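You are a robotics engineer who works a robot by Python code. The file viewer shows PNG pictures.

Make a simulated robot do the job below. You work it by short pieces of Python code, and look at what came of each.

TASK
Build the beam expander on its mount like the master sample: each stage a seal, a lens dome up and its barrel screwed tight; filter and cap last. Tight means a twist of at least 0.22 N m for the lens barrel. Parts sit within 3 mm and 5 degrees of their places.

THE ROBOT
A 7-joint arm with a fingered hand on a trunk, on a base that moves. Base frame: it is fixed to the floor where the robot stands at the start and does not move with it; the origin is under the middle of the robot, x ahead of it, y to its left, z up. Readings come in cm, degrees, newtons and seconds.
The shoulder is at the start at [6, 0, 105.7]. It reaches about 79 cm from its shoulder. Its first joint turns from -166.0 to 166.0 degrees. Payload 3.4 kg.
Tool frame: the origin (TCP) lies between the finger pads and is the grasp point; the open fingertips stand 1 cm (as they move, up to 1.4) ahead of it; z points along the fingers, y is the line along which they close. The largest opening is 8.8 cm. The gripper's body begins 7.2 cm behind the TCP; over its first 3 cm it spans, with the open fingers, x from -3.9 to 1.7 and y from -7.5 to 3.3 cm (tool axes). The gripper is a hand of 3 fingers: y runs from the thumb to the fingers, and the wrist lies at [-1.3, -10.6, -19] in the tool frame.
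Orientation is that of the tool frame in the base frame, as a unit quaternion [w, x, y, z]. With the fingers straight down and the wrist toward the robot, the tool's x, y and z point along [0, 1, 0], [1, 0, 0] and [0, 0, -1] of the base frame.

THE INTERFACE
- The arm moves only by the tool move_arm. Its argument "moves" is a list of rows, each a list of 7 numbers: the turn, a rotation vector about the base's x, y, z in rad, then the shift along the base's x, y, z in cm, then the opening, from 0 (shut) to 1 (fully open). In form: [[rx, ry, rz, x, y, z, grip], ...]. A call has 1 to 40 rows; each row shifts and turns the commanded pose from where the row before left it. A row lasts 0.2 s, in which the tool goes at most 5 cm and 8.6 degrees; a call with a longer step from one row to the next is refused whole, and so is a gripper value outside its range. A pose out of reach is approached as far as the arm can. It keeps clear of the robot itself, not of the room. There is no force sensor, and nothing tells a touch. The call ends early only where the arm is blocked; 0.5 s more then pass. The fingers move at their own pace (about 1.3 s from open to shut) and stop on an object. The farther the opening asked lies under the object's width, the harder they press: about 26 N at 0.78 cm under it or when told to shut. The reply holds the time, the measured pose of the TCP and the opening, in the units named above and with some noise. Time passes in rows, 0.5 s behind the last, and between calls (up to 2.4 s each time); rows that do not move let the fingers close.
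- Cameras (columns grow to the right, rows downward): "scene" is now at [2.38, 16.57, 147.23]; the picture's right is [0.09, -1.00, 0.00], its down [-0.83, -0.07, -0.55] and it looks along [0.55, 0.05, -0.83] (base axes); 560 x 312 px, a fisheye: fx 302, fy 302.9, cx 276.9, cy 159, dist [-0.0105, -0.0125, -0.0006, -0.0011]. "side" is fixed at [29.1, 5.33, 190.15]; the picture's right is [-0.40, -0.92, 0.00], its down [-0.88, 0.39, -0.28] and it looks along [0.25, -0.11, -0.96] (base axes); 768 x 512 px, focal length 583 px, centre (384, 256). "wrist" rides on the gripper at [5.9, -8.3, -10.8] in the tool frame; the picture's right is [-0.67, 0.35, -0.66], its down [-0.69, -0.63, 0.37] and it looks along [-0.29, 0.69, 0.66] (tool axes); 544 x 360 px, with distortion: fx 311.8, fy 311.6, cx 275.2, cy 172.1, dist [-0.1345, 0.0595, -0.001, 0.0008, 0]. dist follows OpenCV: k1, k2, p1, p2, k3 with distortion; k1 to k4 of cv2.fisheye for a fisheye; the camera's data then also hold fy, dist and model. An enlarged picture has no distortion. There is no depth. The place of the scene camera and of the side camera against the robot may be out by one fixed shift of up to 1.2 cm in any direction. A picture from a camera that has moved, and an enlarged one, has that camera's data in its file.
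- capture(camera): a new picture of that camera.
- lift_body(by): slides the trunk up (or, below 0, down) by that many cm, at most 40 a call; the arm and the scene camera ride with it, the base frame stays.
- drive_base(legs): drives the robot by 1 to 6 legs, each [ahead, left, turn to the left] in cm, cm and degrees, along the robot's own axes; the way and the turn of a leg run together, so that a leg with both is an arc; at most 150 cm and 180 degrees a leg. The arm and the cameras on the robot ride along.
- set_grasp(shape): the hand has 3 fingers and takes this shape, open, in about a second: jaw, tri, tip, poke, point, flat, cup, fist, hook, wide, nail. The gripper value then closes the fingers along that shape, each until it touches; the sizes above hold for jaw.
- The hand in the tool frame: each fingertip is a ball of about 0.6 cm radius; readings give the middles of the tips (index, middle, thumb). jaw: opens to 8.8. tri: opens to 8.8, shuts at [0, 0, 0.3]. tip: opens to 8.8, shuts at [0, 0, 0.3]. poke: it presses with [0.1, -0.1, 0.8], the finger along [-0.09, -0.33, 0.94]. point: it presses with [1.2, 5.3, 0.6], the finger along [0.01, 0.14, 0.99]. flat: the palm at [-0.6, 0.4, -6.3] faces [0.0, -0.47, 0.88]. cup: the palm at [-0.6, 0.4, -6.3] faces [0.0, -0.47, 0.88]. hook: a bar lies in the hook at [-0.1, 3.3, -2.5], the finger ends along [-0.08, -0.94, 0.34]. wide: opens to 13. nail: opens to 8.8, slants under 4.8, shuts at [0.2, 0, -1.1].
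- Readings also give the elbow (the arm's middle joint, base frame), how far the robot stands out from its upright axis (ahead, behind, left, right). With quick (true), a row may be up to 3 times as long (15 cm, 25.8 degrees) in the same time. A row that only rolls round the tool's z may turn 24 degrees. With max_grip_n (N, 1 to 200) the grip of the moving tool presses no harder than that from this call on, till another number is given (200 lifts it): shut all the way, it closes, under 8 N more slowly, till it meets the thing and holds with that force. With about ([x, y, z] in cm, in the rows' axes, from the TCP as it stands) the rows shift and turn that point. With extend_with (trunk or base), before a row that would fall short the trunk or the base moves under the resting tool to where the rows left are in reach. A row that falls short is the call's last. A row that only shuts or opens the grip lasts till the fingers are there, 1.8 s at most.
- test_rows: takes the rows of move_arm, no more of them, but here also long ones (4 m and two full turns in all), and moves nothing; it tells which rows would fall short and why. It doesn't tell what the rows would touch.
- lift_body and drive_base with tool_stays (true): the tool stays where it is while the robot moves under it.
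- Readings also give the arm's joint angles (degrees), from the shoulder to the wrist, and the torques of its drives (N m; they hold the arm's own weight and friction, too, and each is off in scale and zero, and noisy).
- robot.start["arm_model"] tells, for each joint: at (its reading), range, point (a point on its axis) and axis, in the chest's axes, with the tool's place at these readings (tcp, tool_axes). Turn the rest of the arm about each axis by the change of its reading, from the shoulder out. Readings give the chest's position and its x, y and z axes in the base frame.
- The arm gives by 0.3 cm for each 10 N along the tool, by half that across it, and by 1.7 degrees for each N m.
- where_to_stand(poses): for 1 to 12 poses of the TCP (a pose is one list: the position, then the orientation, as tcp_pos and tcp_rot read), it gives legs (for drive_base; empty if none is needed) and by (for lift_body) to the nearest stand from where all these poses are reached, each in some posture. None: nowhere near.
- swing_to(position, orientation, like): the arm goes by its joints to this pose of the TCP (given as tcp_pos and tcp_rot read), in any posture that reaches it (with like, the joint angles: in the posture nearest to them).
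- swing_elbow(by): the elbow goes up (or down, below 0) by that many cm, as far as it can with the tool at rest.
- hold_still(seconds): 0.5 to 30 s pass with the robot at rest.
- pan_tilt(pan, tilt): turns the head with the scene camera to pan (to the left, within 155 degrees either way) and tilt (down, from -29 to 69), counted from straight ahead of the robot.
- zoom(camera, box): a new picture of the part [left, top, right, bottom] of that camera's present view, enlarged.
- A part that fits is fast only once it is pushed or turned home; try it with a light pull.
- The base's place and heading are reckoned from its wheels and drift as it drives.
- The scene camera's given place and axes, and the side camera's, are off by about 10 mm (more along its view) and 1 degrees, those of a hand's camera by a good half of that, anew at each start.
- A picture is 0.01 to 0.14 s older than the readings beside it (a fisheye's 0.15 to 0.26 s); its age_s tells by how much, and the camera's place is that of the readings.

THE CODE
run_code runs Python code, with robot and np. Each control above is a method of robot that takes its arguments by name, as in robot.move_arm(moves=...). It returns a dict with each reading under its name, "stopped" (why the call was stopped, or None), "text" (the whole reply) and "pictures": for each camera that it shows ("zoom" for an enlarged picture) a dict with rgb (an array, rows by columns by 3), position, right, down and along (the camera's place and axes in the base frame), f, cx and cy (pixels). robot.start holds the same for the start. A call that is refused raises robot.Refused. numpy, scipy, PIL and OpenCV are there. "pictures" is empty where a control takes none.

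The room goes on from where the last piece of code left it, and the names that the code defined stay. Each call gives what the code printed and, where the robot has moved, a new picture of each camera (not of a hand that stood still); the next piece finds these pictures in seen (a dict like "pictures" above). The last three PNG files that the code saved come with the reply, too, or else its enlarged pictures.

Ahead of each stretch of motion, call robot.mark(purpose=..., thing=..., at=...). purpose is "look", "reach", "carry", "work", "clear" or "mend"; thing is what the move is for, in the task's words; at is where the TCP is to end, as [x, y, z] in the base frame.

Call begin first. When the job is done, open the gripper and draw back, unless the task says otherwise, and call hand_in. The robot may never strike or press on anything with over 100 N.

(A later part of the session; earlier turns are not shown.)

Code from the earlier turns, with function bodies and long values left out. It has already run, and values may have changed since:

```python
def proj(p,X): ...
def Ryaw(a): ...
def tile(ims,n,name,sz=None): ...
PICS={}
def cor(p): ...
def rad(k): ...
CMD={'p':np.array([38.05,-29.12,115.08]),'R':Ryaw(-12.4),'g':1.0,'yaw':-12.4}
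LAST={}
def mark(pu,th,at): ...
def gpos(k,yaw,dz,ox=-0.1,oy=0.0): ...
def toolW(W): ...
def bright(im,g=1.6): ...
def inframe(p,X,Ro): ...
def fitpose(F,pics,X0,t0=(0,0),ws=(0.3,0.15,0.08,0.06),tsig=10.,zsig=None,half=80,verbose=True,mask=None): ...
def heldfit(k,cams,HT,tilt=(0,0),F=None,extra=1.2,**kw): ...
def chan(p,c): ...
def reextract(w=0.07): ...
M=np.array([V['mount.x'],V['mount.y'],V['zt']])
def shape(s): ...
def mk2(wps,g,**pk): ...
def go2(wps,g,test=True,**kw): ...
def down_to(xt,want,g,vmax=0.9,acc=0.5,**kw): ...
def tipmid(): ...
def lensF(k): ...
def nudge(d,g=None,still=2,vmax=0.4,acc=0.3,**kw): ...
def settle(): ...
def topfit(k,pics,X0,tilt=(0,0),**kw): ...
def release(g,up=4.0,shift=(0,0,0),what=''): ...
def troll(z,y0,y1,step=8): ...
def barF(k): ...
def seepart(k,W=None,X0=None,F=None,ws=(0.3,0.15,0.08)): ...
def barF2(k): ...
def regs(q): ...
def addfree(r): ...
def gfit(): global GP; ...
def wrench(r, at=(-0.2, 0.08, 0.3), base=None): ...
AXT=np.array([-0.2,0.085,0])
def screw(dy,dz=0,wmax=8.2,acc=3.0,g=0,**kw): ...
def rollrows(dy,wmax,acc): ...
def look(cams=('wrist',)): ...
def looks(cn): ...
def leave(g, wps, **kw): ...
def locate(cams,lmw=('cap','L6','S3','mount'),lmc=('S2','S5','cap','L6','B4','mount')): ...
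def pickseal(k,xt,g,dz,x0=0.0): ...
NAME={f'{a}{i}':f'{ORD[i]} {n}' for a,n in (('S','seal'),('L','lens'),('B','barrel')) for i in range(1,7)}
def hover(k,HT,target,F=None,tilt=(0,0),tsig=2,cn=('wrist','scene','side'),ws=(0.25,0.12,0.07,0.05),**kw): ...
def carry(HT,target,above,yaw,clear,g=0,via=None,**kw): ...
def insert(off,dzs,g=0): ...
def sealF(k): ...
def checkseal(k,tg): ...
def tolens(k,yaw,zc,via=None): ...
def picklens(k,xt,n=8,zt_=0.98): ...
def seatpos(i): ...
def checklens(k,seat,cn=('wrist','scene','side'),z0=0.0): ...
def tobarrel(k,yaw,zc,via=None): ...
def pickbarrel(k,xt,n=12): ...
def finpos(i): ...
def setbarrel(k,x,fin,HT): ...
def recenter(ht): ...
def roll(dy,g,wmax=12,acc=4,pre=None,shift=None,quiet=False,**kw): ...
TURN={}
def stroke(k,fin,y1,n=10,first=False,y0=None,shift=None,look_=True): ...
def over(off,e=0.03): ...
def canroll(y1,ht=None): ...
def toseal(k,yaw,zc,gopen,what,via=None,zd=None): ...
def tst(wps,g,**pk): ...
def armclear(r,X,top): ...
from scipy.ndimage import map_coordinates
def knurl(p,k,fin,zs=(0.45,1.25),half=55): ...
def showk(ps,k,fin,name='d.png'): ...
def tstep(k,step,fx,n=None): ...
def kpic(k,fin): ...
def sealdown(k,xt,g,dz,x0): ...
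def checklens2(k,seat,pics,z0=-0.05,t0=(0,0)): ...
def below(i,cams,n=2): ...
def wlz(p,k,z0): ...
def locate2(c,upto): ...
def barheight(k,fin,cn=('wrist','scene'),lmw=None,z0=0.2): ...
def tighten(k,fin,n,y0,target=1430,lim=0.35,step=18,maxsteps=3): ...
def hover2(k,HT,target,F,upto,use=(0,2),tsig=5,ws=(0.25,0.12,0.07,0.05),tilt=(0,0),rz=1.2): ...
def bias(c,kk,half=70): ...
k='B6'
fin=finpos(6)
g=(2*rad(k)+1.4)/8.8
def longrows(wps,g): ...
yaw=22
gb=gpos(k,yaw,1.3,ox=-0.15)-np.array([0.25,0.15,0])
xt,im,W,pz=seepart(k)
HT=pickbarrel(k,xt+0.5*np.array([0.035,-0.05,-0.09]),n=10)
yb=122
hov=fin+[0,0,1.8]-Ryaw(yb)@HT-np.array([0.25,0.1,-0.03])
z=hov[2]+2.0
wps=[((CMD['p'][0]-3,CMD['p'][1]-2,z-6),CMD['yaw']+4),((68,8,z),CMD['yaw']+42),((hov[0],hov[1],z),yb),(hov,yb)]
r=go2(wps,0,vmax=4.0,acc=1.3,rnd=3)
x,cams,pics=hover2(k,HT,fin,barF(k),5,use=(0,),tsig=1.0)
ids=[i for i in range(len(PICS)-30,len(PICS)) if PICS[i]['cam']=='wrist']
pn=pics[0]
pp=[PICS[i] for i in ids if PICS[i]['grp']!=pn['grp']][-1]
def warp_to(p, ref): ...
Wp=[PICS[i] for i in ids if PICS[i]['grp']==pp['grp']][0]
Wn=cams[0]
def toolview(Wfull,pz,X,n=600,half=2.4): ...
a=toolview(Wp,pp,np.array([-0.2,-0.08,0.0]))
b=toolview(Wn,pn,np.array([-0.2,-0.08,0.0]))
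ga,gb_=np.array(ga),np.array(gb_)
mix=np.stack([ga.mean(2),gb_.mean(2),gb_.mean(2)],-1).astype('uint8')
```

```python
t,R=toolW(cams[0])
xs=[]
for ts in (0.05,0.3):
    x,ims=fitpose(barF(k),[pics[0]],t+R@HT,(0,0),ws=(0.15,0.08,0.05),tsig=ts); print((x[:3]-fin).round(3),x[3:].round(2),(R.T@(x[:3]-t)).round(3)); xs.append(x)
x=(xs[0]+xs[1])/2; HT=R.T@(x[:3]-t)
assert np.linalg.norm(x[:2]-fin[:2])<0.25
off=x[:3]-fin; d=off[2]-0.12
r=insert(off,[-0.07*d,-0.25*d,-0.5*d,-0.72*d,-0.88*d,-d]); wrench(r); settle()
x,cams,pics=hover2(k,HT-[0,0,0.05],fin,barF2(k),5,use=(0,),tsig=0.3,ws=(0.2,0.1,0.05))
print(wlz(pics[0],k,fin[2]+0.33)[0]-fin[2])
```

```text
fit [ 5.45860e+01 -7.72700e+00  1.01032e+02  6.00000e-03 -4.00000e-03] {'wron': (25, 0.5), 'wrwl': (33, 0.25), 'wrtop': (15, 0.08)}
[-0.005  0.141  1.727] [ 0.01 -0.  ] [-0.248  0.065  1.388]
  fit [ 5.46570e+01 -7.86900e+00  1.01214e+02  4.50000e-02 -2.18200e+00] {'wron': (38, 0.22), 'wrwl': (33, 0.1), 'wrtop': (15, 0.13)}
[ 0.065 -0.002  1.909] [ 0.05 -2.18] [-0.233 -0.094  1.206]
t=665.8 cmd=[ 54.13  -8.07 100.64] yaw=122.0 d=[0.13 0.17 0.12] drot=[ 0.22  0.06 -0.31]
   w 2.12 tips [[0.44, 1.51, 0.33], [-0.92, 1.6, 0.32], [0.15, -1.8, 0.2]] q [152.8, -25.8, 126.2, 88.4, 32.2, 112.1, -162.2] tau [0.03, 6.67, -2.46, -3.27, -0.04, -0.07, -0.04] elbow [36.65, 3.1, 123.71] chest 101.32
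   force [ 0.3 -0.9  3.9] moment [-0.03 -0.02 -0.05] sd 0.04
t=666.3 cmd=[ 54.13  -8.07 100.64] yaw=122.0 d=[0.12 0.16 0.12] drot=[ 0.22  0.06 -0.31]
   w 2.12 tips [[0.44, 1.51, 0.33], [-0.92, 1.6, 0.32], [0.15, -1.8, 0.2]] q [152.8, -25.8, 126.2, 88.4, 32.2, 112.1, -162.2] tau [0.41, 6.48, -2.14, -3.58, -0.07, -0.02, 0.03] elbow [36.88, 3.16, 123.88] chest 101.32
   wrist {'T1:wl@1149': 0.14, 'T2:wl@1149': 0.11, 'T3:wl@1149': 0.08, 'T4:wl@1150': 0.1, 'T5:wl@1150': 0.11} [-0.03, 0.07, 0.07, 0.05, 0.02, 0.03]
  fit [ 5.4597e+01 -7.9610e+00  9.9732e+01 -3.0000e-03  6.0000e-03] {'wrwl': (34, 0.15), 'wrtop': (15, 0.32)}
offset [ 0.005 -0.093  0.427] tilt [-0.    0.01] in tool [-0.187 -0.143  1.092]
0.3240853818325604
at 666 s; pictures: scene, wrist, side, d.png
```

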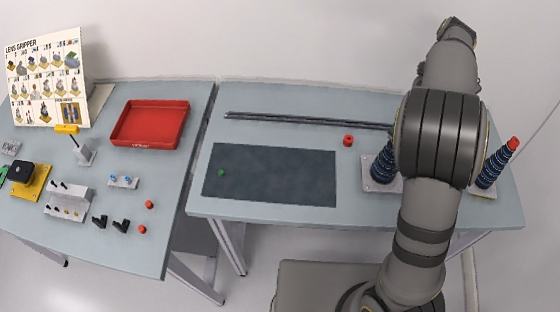

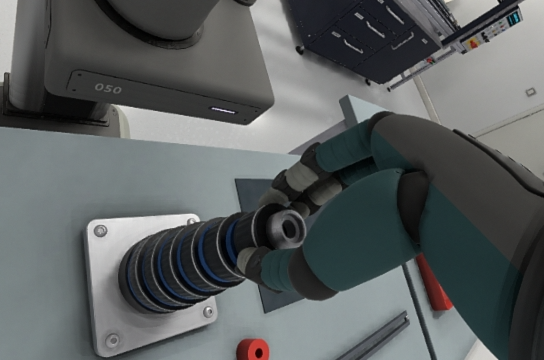

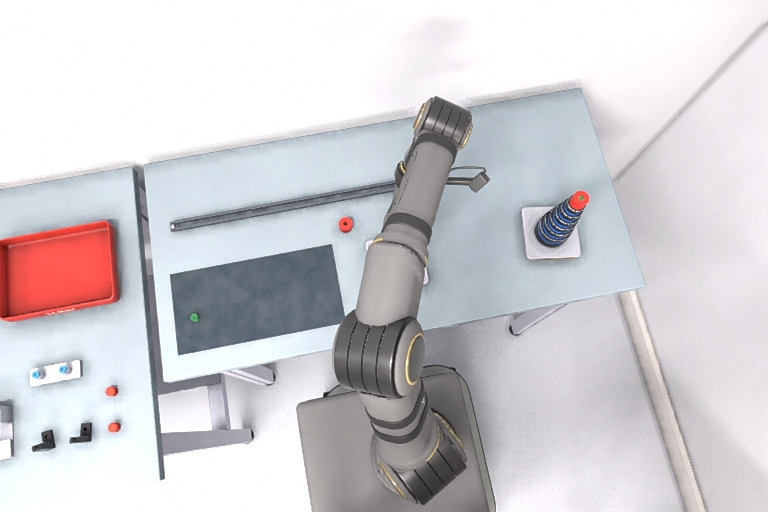

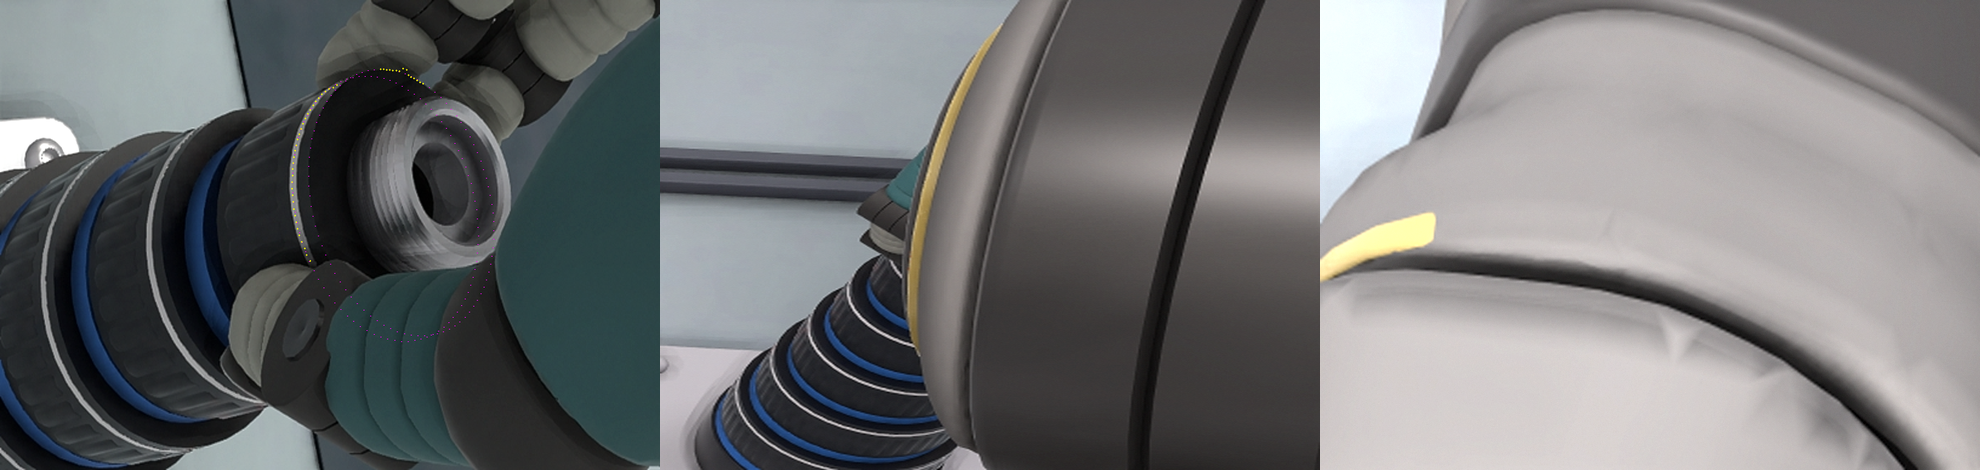

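```python
t,R=toolW(cams[0]); ht=R.T@(fin+[0,0,0.324]-t); print(ht.round(3),'true-cmd',(t-CMD['p']).round(2))
def recenter(ht,dd=(0.22,0.08)):
    AXT[:2]=ht[:2]; ax=CMD['p']+Ryaw(CMD['yaw'])@AXT; d=(M-[dd[0],dd[1],0]-ax)*[1,1,0]; print('axis shift',d.round(2)); return d
def axis_in_tool(c):
    t,R=toolW(c); print('   axis in tool',(R.T@(np.r_[M[:2],fin[2]]-t)).round(2),'true-cmd',(t-CMD['p']).round(2))
mark('work',NAME[k],fin+[0,0,1.4])
w,_=stroke(k,fin,-180,first=True,shift=recenter(ht),look_=False)
h,cams,pics=barheight(k,fin,cn=('wrist',),z0=0.25); axis_in_tool(cams[0])
```

```text
[-0.232 -0.062  1.195] true-cmd [0.23 0.13 0.18]
axis shift [ 0.01  0.05 -0.  ]
t=672.4 cmd=[ 54.31  -8.18 100.64] yaw=-180.0 d=[0.24 0.08 0.08] drot=[ 0.16  0.   -0.  ]
   w 2.15 tips [[0.42, 1.52, 0.33], [-0.95, 1.76, 0.26], [0.05, -1.8, 0.25]] q [133.4, -33.5, 114.6, 86.4, 10.2, 110.8, 144.8] tau [-0.45, 6.78, -2.69, -4.21, 0.32, 0.45, 0.02] elbow [38.05, 8.6, 122.32] chest 101.4
   force [-1.9 -1.2  0.4] moment [-0.05 -0.    0.07] sd 0.04
turned 302.0
   wrist {'T1:wl@1155': 0.13, 'T2:wl@1155': 0.12, 'T3:wl@1155': 0.07, 'T4:wl@1156': 0.09, 'T5:wl@1156': 0.15} [-0.14, -0.06, 0.08, -0.03, 0.11, 0.09]
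   wrist height over nominal 0.257 below 0.001 [0.15] [0.13]
   axis in tool [-0.28 -0.05  1.44] true-cmd [0.23 0.03 0.11]
at 672 s; pictures: scene, wrist, side, d.png
```

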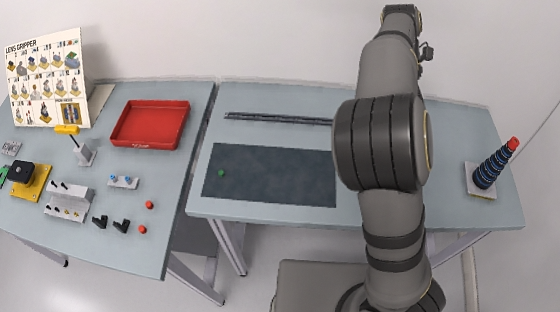

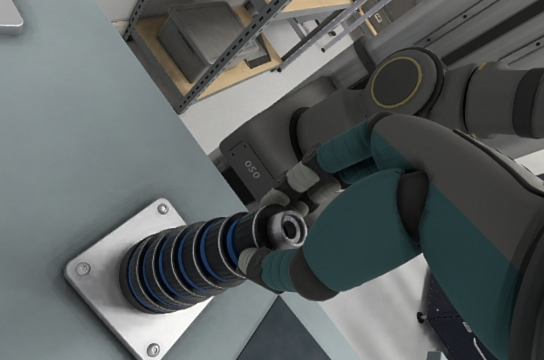

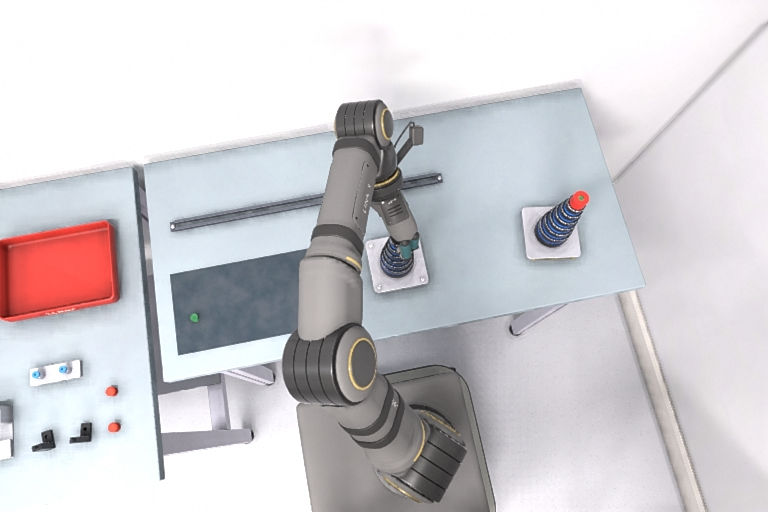

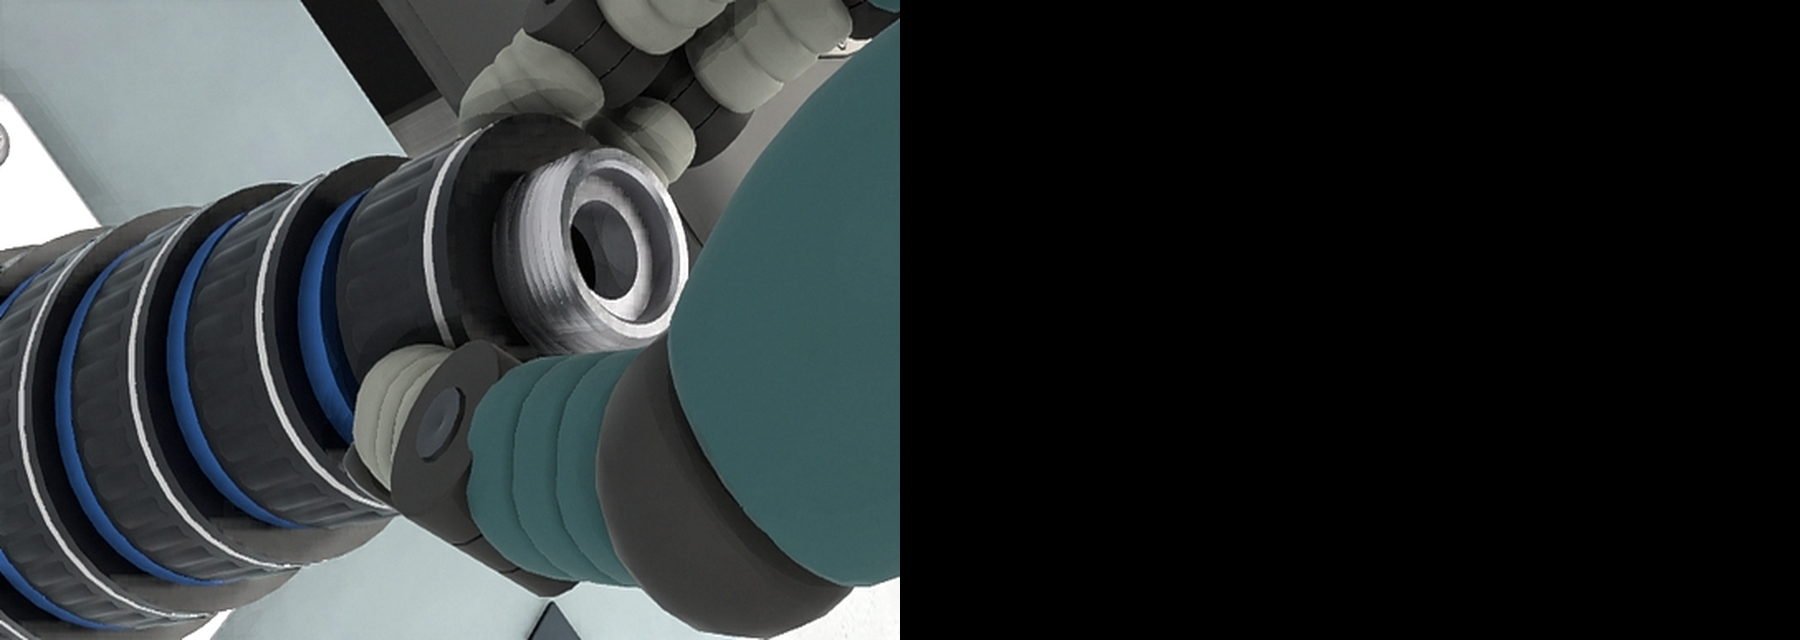

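```python
def stroke2(k,fin,y0,y1,n,newaxt=None,dz=0):
    go_=(2*rad(k)+1.5)/8.8; sh=None
    if newaxt is not None:
        ax=CMD['p']+Ryaw(CMD['yaw'])@AXT; AXT[:2]=newaxt; sh=ax-(CMD['p']+Ryaw(CMD['yaw'])@AXT)+[0,0,dz]
    r=roll(y0-CMD['yaw'],go_,wmax=17,acc=5,pre=go_,quiet=True,shift=sh); addfree(r); print('  back q',r['joint angles'])
    dy=y1-CMD['yaw']
    r=roll(dy,0,wmax=12,acc=4,pre=0,max_grip_n=n); w=wrench(r); TURN[k]-=dy; print('turned',TURN[k])
    h,cams,pics=barheight(k,fin,cn=('wrist',),z0=max(-0.04,0.34-TURN[k]/3600)); axis_in_tool(cams[0]); return w,h[0],pics
w,h,pics=stroke2(k,fin,122,-180,11,newaxt=(-0.13,-0.04),dz=-0.12)
for i in range(2):
    assert w[5]<0.2
    w,h,pics=stroke2(k,fin,122,-180,11)
```

```text
back q [65.9, 71.9, 105.6, 88.3, -32.8, 112.3, -93.9]
t=686.0 cmd=[ 54.33  -8.08 100.52] yaw=-180.0 d=[ 0.27  0.22 -0.04] drot=[ 0.24  0.08 -0.16]
   w 1.94 tips [[0.59, 1.51, 0.44], [-0.85, 1.47, 0.47], [0.19, -1.84, 0.18]] q [134.1, -32.7, 116.1, 86.5, 9.7, 110.8, 146.1] tau [0.3, 7.3, -2.8, -4.92, -0.03, -0.03, 0.09] elbow [38.07, 8.4, 122.46] chest 101.15
   force [ 0.3 -3.  -0.5] moment [-0.08  0.01  0.05] sd 0.04
turned 604.0
   wrist {'T1:wl@1159': 0.13, 'T2:wl@1159': 0.1, 'T3:wl@1159': 0.07, 'T4:wl@1160': 0.11, 'T5:wl@1160': 0.39} [-0.04, -0.01, 0.07, 0.02, -0.04, 0.02]
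   wrist height over nominal 0.175 below -0.003 [0.11] [0.35]
   axis in tool [-0.07 -0.05  1.29] true-cmd [0.21 0.14 0.08]
  back q [66.2, 71.0, 105.2, 88.4, -32.3, 112.0, -94.2]
t=699.8 cmd=[ 54.33  -8.08 100.52] yaw=-180.0 d=[ 0.18  0.09 -0.08] drot=[-0.08  0.08 -0.24]
   w 2.11 tips [[0.54, 1.58, 0.22], [-0.92, 1.61, 0.35], [0.14, -1.8, 0.24]] q [133.7, -33.0, 115.6, 86.6, 9.8, 110.6, 145.8] tau [0.18, 8.36, -3.57, -4.23, -0.47, 0.26, 0.07] elbow [37.95, 8.61, 122.21] chest 101.26
   force [ 1.2 -0.4 -1.6] moment [ 0.    0.01 -0.04] sd 0.04
turned 906.0
   wrist {'T1:wl@1163': 0.15, 'T2:wl@1163': 0.08, 'T3:wl@1163': 0.05, 'T4:wl@1164': 0.11, 'T5:wl@1164': 0.35} [-0.07, -0.05, 0.01, -0.01, 0.03, 0.06]
   wrist height over nominal 0.09 below -0.005 [0.08] [0.31]
   axis in tool [-0.15 -0.04  1.27] true-cmd [0.22 0.07 0.05]
  back q [66.5, 71.0, 105.4, 88.5, -32.3, 111.9, -94.1]
t=713.5 cmd=[ 54.33  -8.08 100.52] yaw=-180.0 d=[ 0.3   0.18 -0.08] drot=[-0.32 -0.16 -0.81]
   w 2.18 tips [[0.49, 1.63, 0.32], [-0.92, 1.56, 0.35], [0.15, -1.73, 0.23]] q [133.7, -33.0, 115.6, 86.6, 10.0, 110.7, 146.5] tau [-0.56, 7.54, -2.51, -3.97, 0.06, 0.35, -0.03] elbow [37.77, 8.34, 122.24] chest 101.31
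   force [-1.1 -0.6  0.6] moment [-0.04  0.02 -0.07] sd 0.04
turned 1208.0
   wrist {'T1:wl@1167': 0.13, 'T2:wl@1167': 0.11, 'T3:wl@1167': 0.06, 'T4:wl@1168': 0.09, 'T5:wl@1168': 0.22} [-0.1, -0.03, 0.06, 0.02, 0.07, 0.06]
   wrist height over nominal 0.005 below -0.002 [0.09] [0.17]
   axis in tool [-0.12 -0.02  1.22] true-cmd [0.23 0.1  0.01]
at 714 s; pictures: scene, wrist, side, d.png
```

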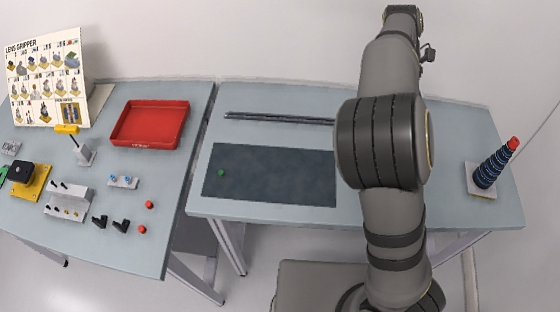

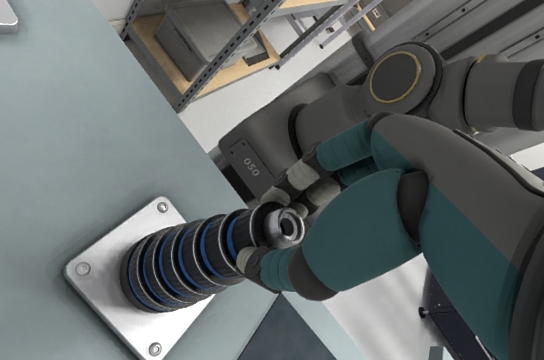

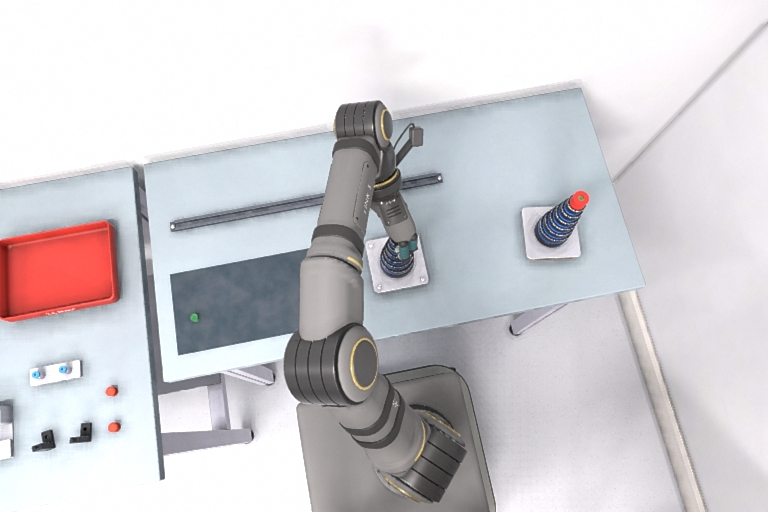

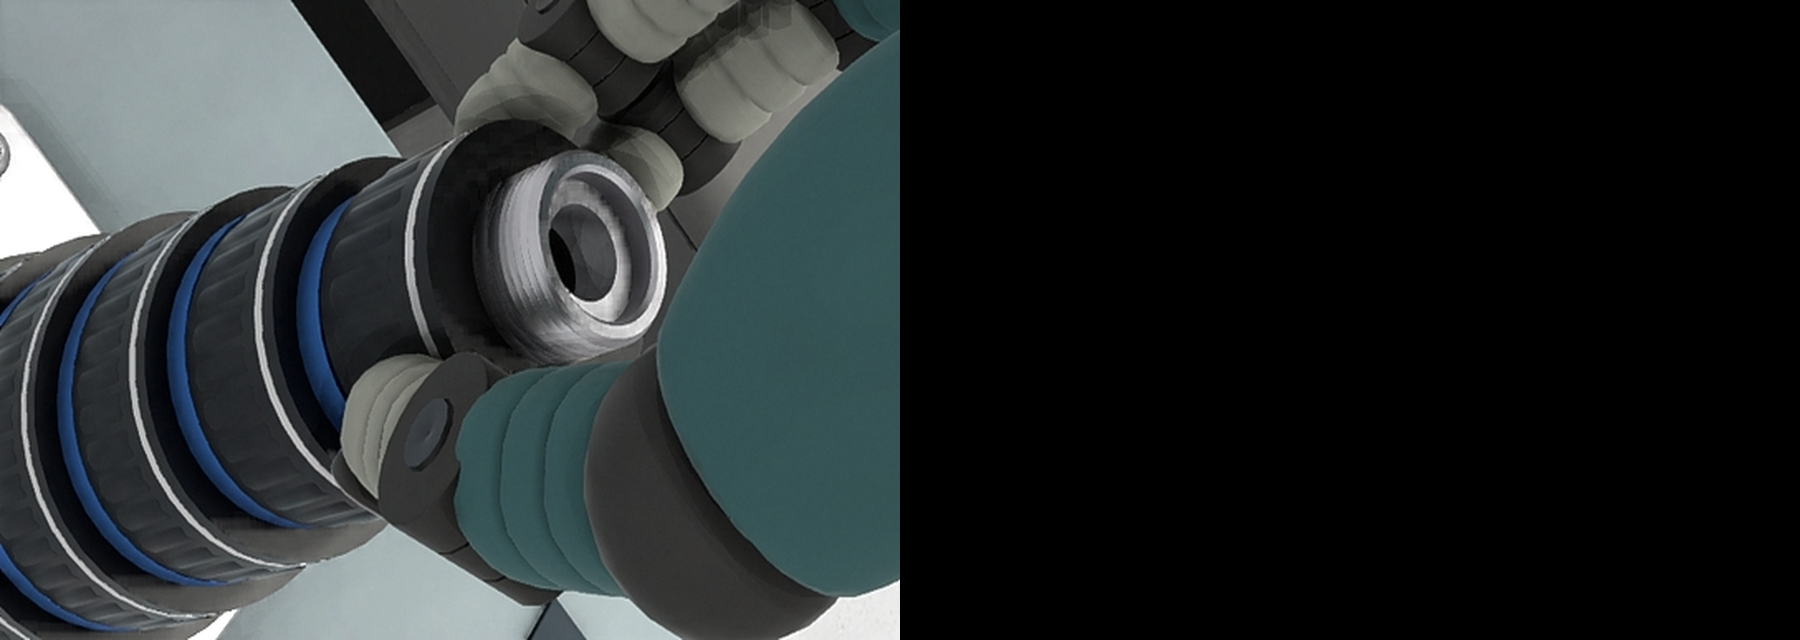

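```python
w,h,pics=stroke2(k,fin,122,122-(1430-TURN[k]),26)
```

```text
back q [66.3, 71.3, 105.1, 88.7, -32.5, 111.5, -94.1]
t=725.8 cmd=[ 54.49  -8.01 100.52] yaw=-100.0 d=[ 0.45  0.2  -0.13] drot=[-0.25 -0.21 -0.44]
   w 1.71 tips [[0.78, 1.24, 0.36], [-0.97, 1.52, 0.29], [-0.41, -1.68, 0.27]] q [108.6, 6.7, 124.5, 115.0, -41.8, 82.5, 115.6] tau [0.47, 2.04, -0.03, -4.54, -0.76, 0.31, 0.16] elbow [25.38, -0.05, 127.52] chest 101.29
   force [ 0.5  1.6 -0.2] moment [-0.11  0.01  0.08] sd 0.04
turned 1430.0
   wrist {'T1:wl@1171': 0.16, 'T2:wl@1171': 0.09, 'T3:wl@1171': 0.06, 'T4:wl@1172': 0.1, 'T5:wl@1172': 0.14} [0.03, -0.03, -0.0, -0.06, -0.06, 0.03]
   wrist height over nominal -0.038 below -0.002 [0.05] [0.08]
   axis in tool [-0.33 -0.04  1.15] true-cmd [ 0.41  0.05 -0.07]
at 726 s; pictures: scene, wrist, side, d.png
```

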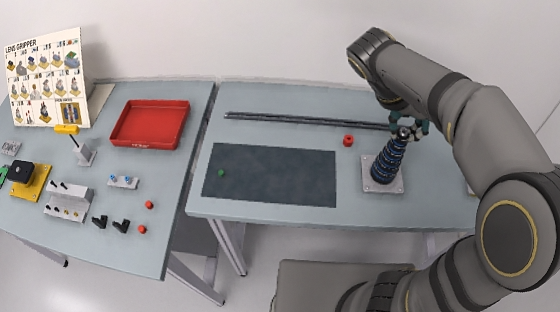

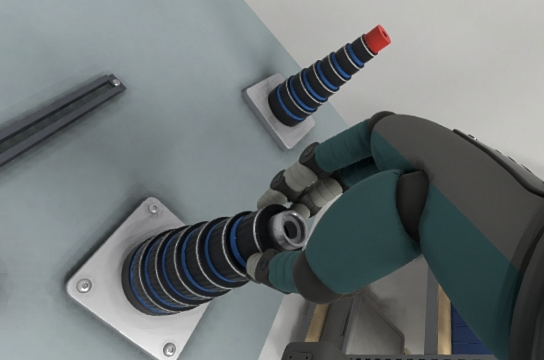

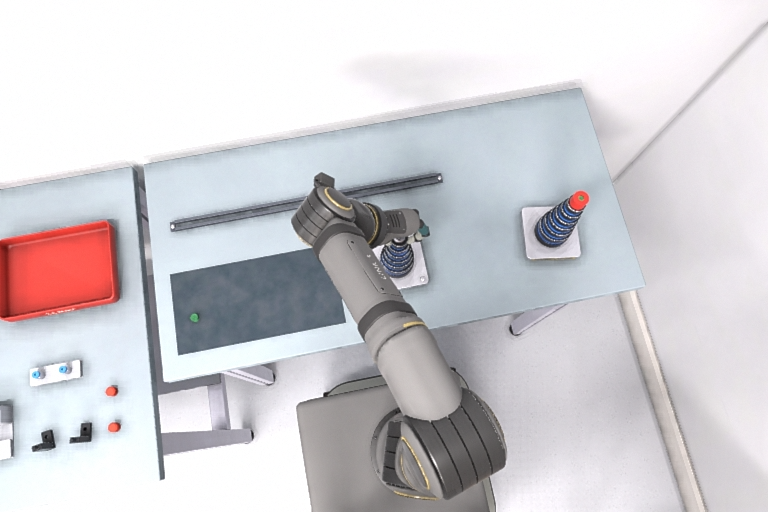

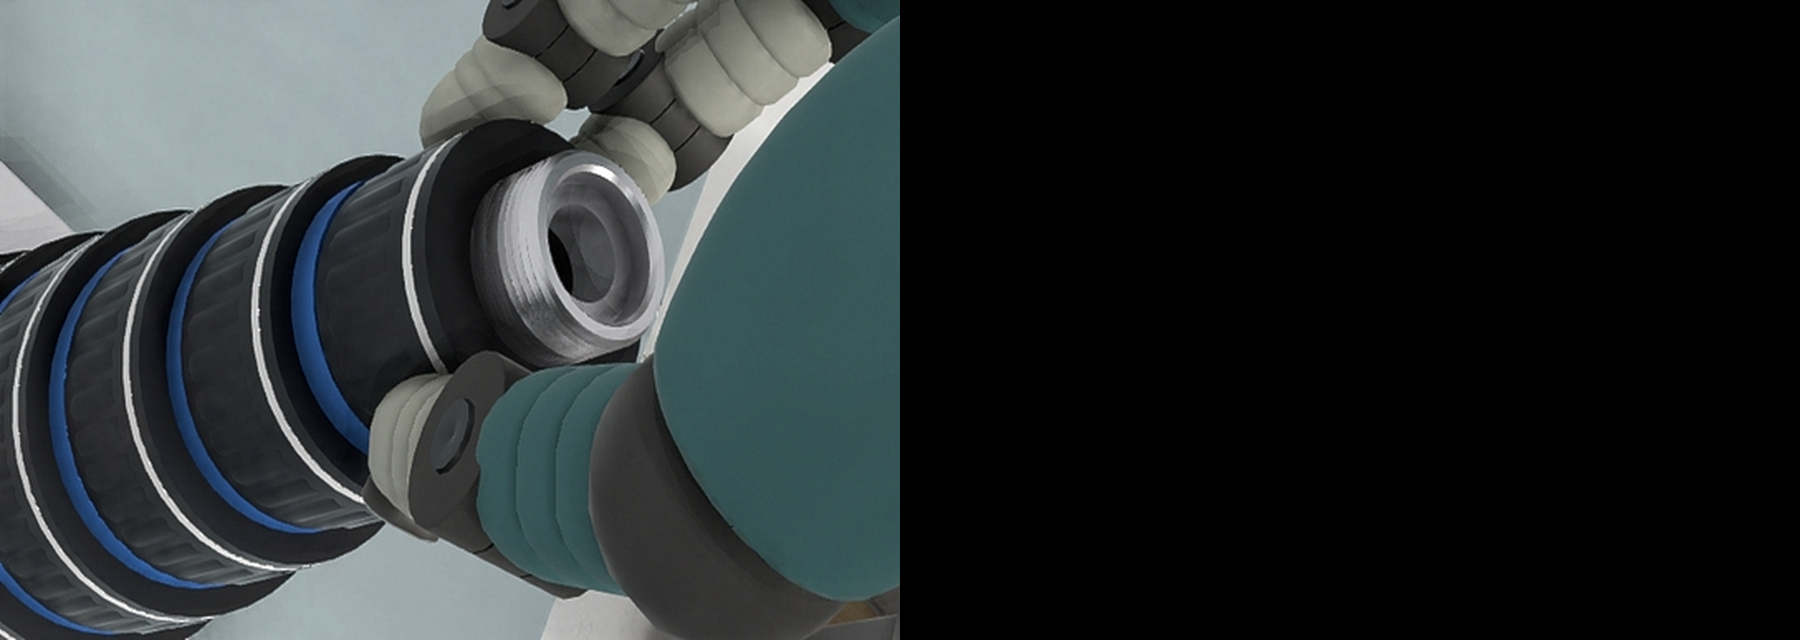

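```python
def step2(k,step,sh=(0,0,0),prev=None):
    r=roll(-step,0,wmax=6,acc=3,quiet=True,shift=Ryaw(CMD['yaw']-step/2)@np.array(sh,float)); w=wrench(r); TURN[k]+=step
    print('   tau',r['joint torques'],'turned',TURN[k],r['fingertips'],'yaw',CMD['yaw'])
    h,cams,pics=barheight(k,fin,cn=('wrist',),z0=-0.04); axis_in_tool(cams[0])
    if prev is not None: showk([prev,pics[0]],k,fin,'k.png')
    return w,pics[0]
w,pk=step2(k,18,prev=pics[0])
```

```text
force [-3.4 -0.9 -2.3] moment [ 0.01 -0.02  0.27] sd 0.04
   tau [0.08, 3.13, -0.82, -4.7, 0.14, 1.01, 0.14] turned 1448.0 [[0.29, 1.52, 0.33], [-1.19, 1.5, 0.34], [0.13, -1.85, 0.22]] yaw -118.0
   wrist {'T1:wl@1175': 0.14, 'T2:wl@1175': 0.14, 'T3:wl@1175': 0.1, 'T4:wl@1176': 0.12, 'T5:wl@1176': 0.25} [-0.04, -0.02, 0.13, 0.05, -0.02, -0.0]
   wrist height over nominal -0.041 below -0.002 [0.1] [0.16]
   axis in tool [-0.18 -0.06  1.18] true-cmd [ 0.26  0.04 -0.03]
1173 a0 43.4 best (np.float64(89.32928628512833), 23) {22: -2.68, 23: -2.06, 24: -1.52}
1177 a0 25.7 best (np.float64(172.76127576431404), 21) {20: -1.59, 21: -0.96, 22: -0.5}
at 727 s; pictures: scene, wrist, side, d.png, k.png
```

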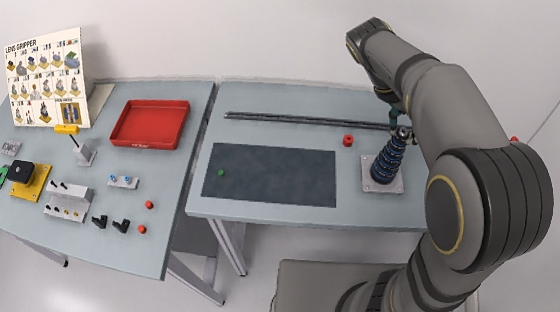

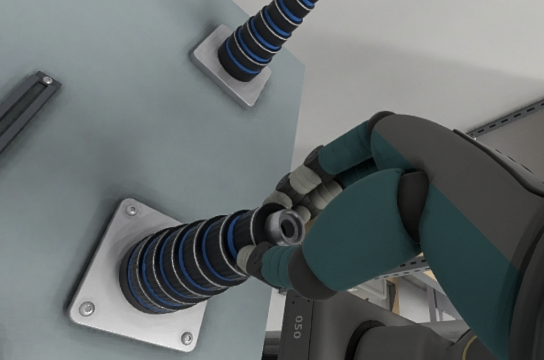

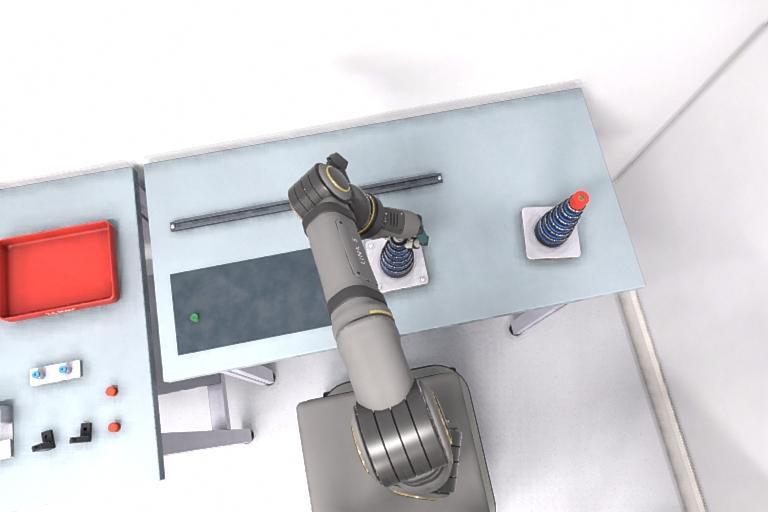

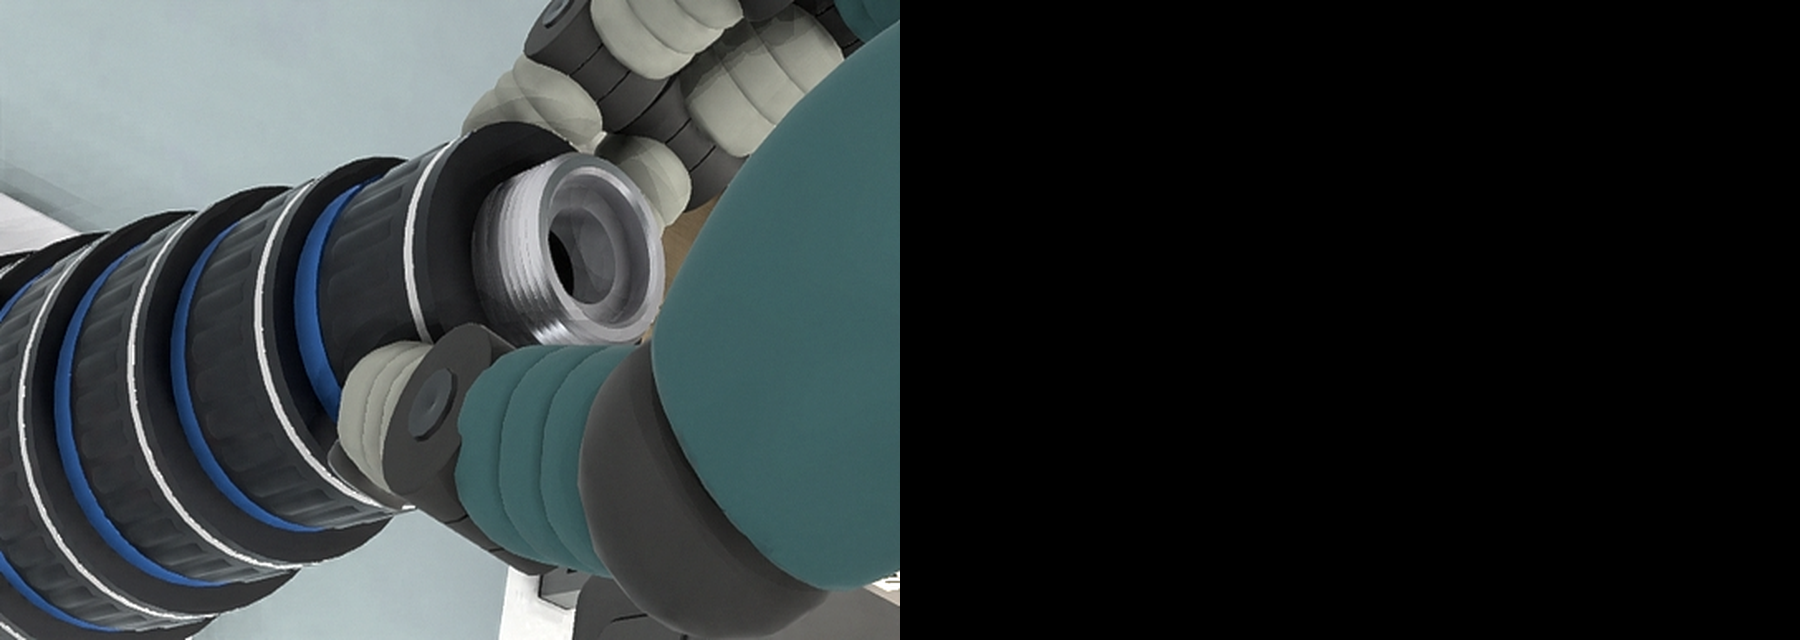

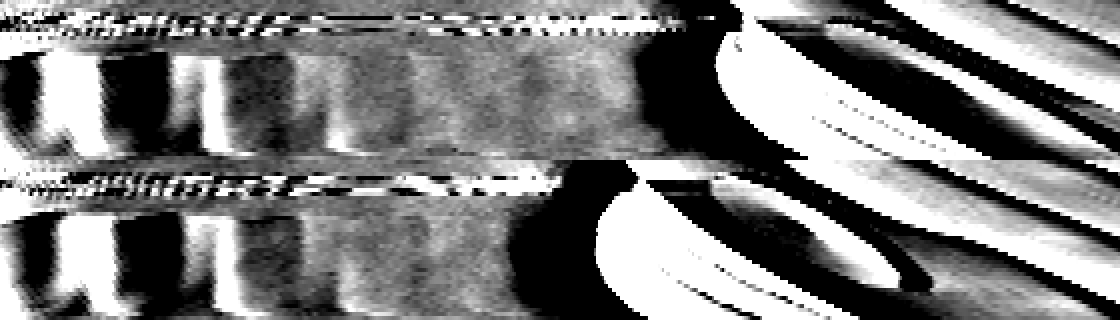

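```python
w,pk=step2(k,11,sh=(-0.06,0,0),prev=pk)
```

```text
force [-4.2 -0.9 -2.5] moment [-0.01 -0.01  0.27] sd 0.04
   tau [-0.11, 4.01, -1.28, -4.58, 0.22, 1.17, 0.12] turned 1459.0 [[0.29, 1.52, 0.33], [-1.19, 1.5, 0.34], [0.03, -1.74, 0.26]] yaw -129.0
   wrist {'T1:wl@1179': 0.15, 'T2:wl@1179': 0.1, 'T3:wl@1179': 0.06, 'T4:wl@1180': 0.12, 'T5:wl@1180': 0.13} [-0.06, 0.01, 0.02, 0.0, 0.09, -0.02]
   wrist height over nominal -0.035 below -0.001 [0.07] [0.1]
   axis in tool [-0.24 -0.03  1.21] true-cmd [ 0.35 -0.01 -0.  ]
1177 a0 25.7 best (np.float64(172.76127576431404), 21) {20: -1.59, 21: -0.96, 22: -0.5}
1181 a0 14.3 best (np.float64(153.73173425418483), 21) {20: 6.45, 21: 5.95, 22: 5.4}
at 728 s; pictures: scene, wrist, side, d.png, k.png
```

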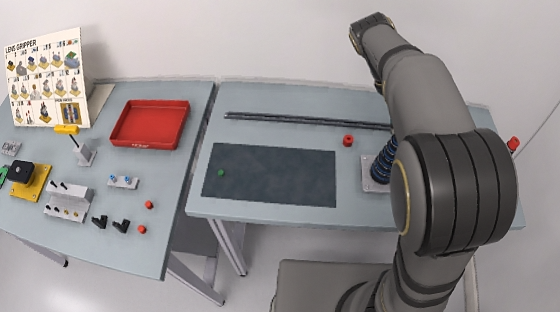

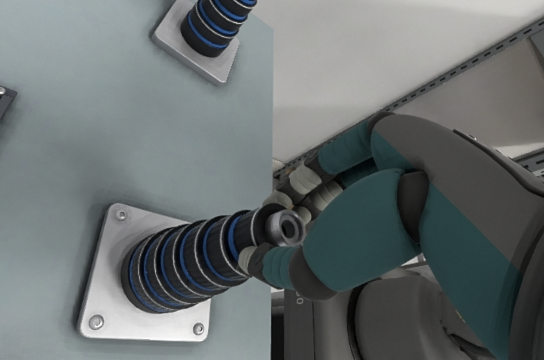

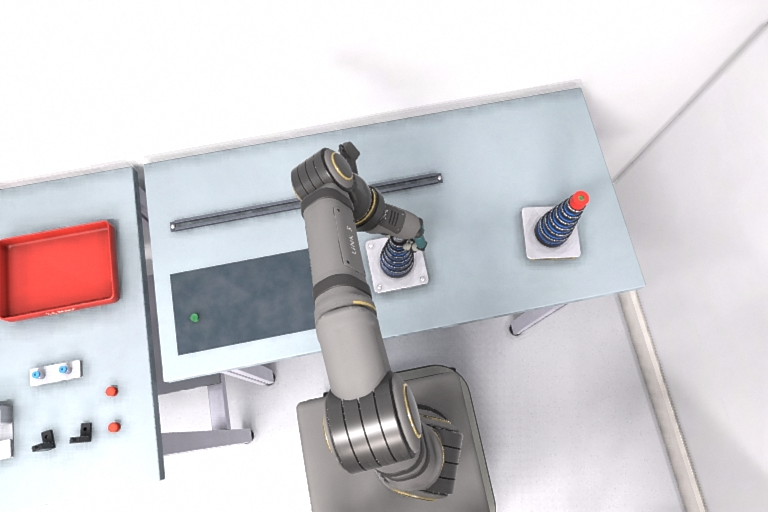

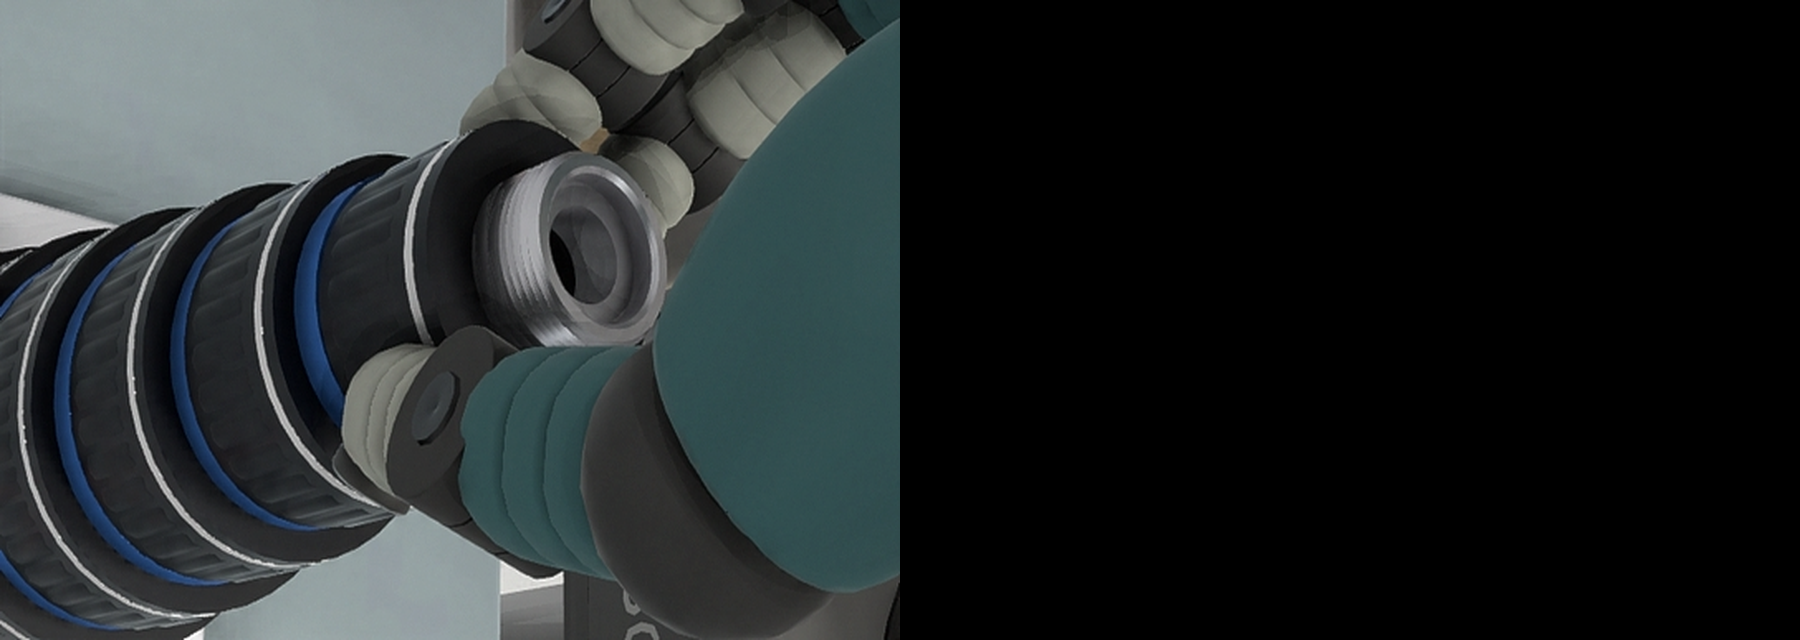

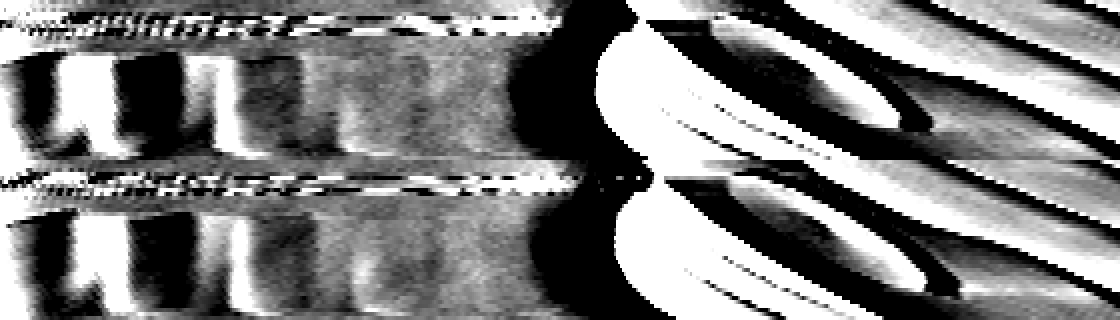

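```python
w,pk=step2(k,12,sh=(-0.04,0,0),prev=pk)
if w[5]<0.33 and LAST['r']['fingertips'][2][0]<0.2 and abs(w[0])<8:
    w,pk=step2(k,12,sh=(-0.02,0,0),prev=pk)
```

```text
force [-7.7  0.5 -2. ] moment [ 0.01 -0.02  0.23] sd 0.04
   tau [-0.43, 5.74, -1.33, -3.51, 0.6, 1.89, -0.01] turned 1471.0 [[0.29, 1.52, 0.33], [-1.19, 1.5, 0.34], [-0.2, -1.68, 0.26]] yaw -141.0
   wrist {'T1:wl@1183': 0.15, 'T2:wl@1183': 0.11, 'T3:wl@1183': 0.07, 'T4:wl@1184': 0.11, 'T5:wl@1184': 0.26} [-0.05, -0.1, 0.08, 0.01, 0.03, 0.07]
   wrist height over nominal -0.033 below 0.0 [0.16] [0.22]
   axis in tool [-0.31 -0.03  1.2 ] true-cmd [ 0.42 -0.11 -0.02]
1181 a0 14.3 best (np.float64(153.73173425418483), 21) {20: 6.45, 21: 5.95, 22: 5.4}
1185 a0 2.7 best (np.float64(113.48224846520912), 22) {21: -0.73, 22: -1.86, 23: -2.95}
   force [-8.8  0.2 -2.2] moment [-0.05 -0.    0.19] sd 0.04
   tau [-1.45, 6.41, -1.03, -3.64, 0.84, 2.02, -0.06] turned 1483.0 [[0.29, 1.52, 0.33], [-1.19, 1.5, 0.34], [-0.31, -1.7, 0.23]] yaw -153.0
   wrist {'T1:wl@1187': 0.15, 'T2:wl@1187': 0.11, 'T3:wl@1187': 0.08, 'T4:wl@1188': 0.11, 'T5:wl@1188': 0.18} [-0.05, -0.09, 0.04, 0.06, 0.01, 0.07]
   wrist height over nominal -0.032 below 0.003 [0.16] [0.13]
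   axis in tool [-0.34 -0.02  1.21] true-cmd [ 0.42 -0.17 -0.01]
1185 a0 2.7 best (np.float64(113.48224846520912), 22) {21: -0.73, 22: -1.86, 23: -2.95}
1189 a0 -9.6 best (np.float64(93.99194064641416), 22) {21: 7.77, 22: 5.48, 23: 3.41}
at 731 s; pictures: scene, wrist, side, d.png, k.png
```

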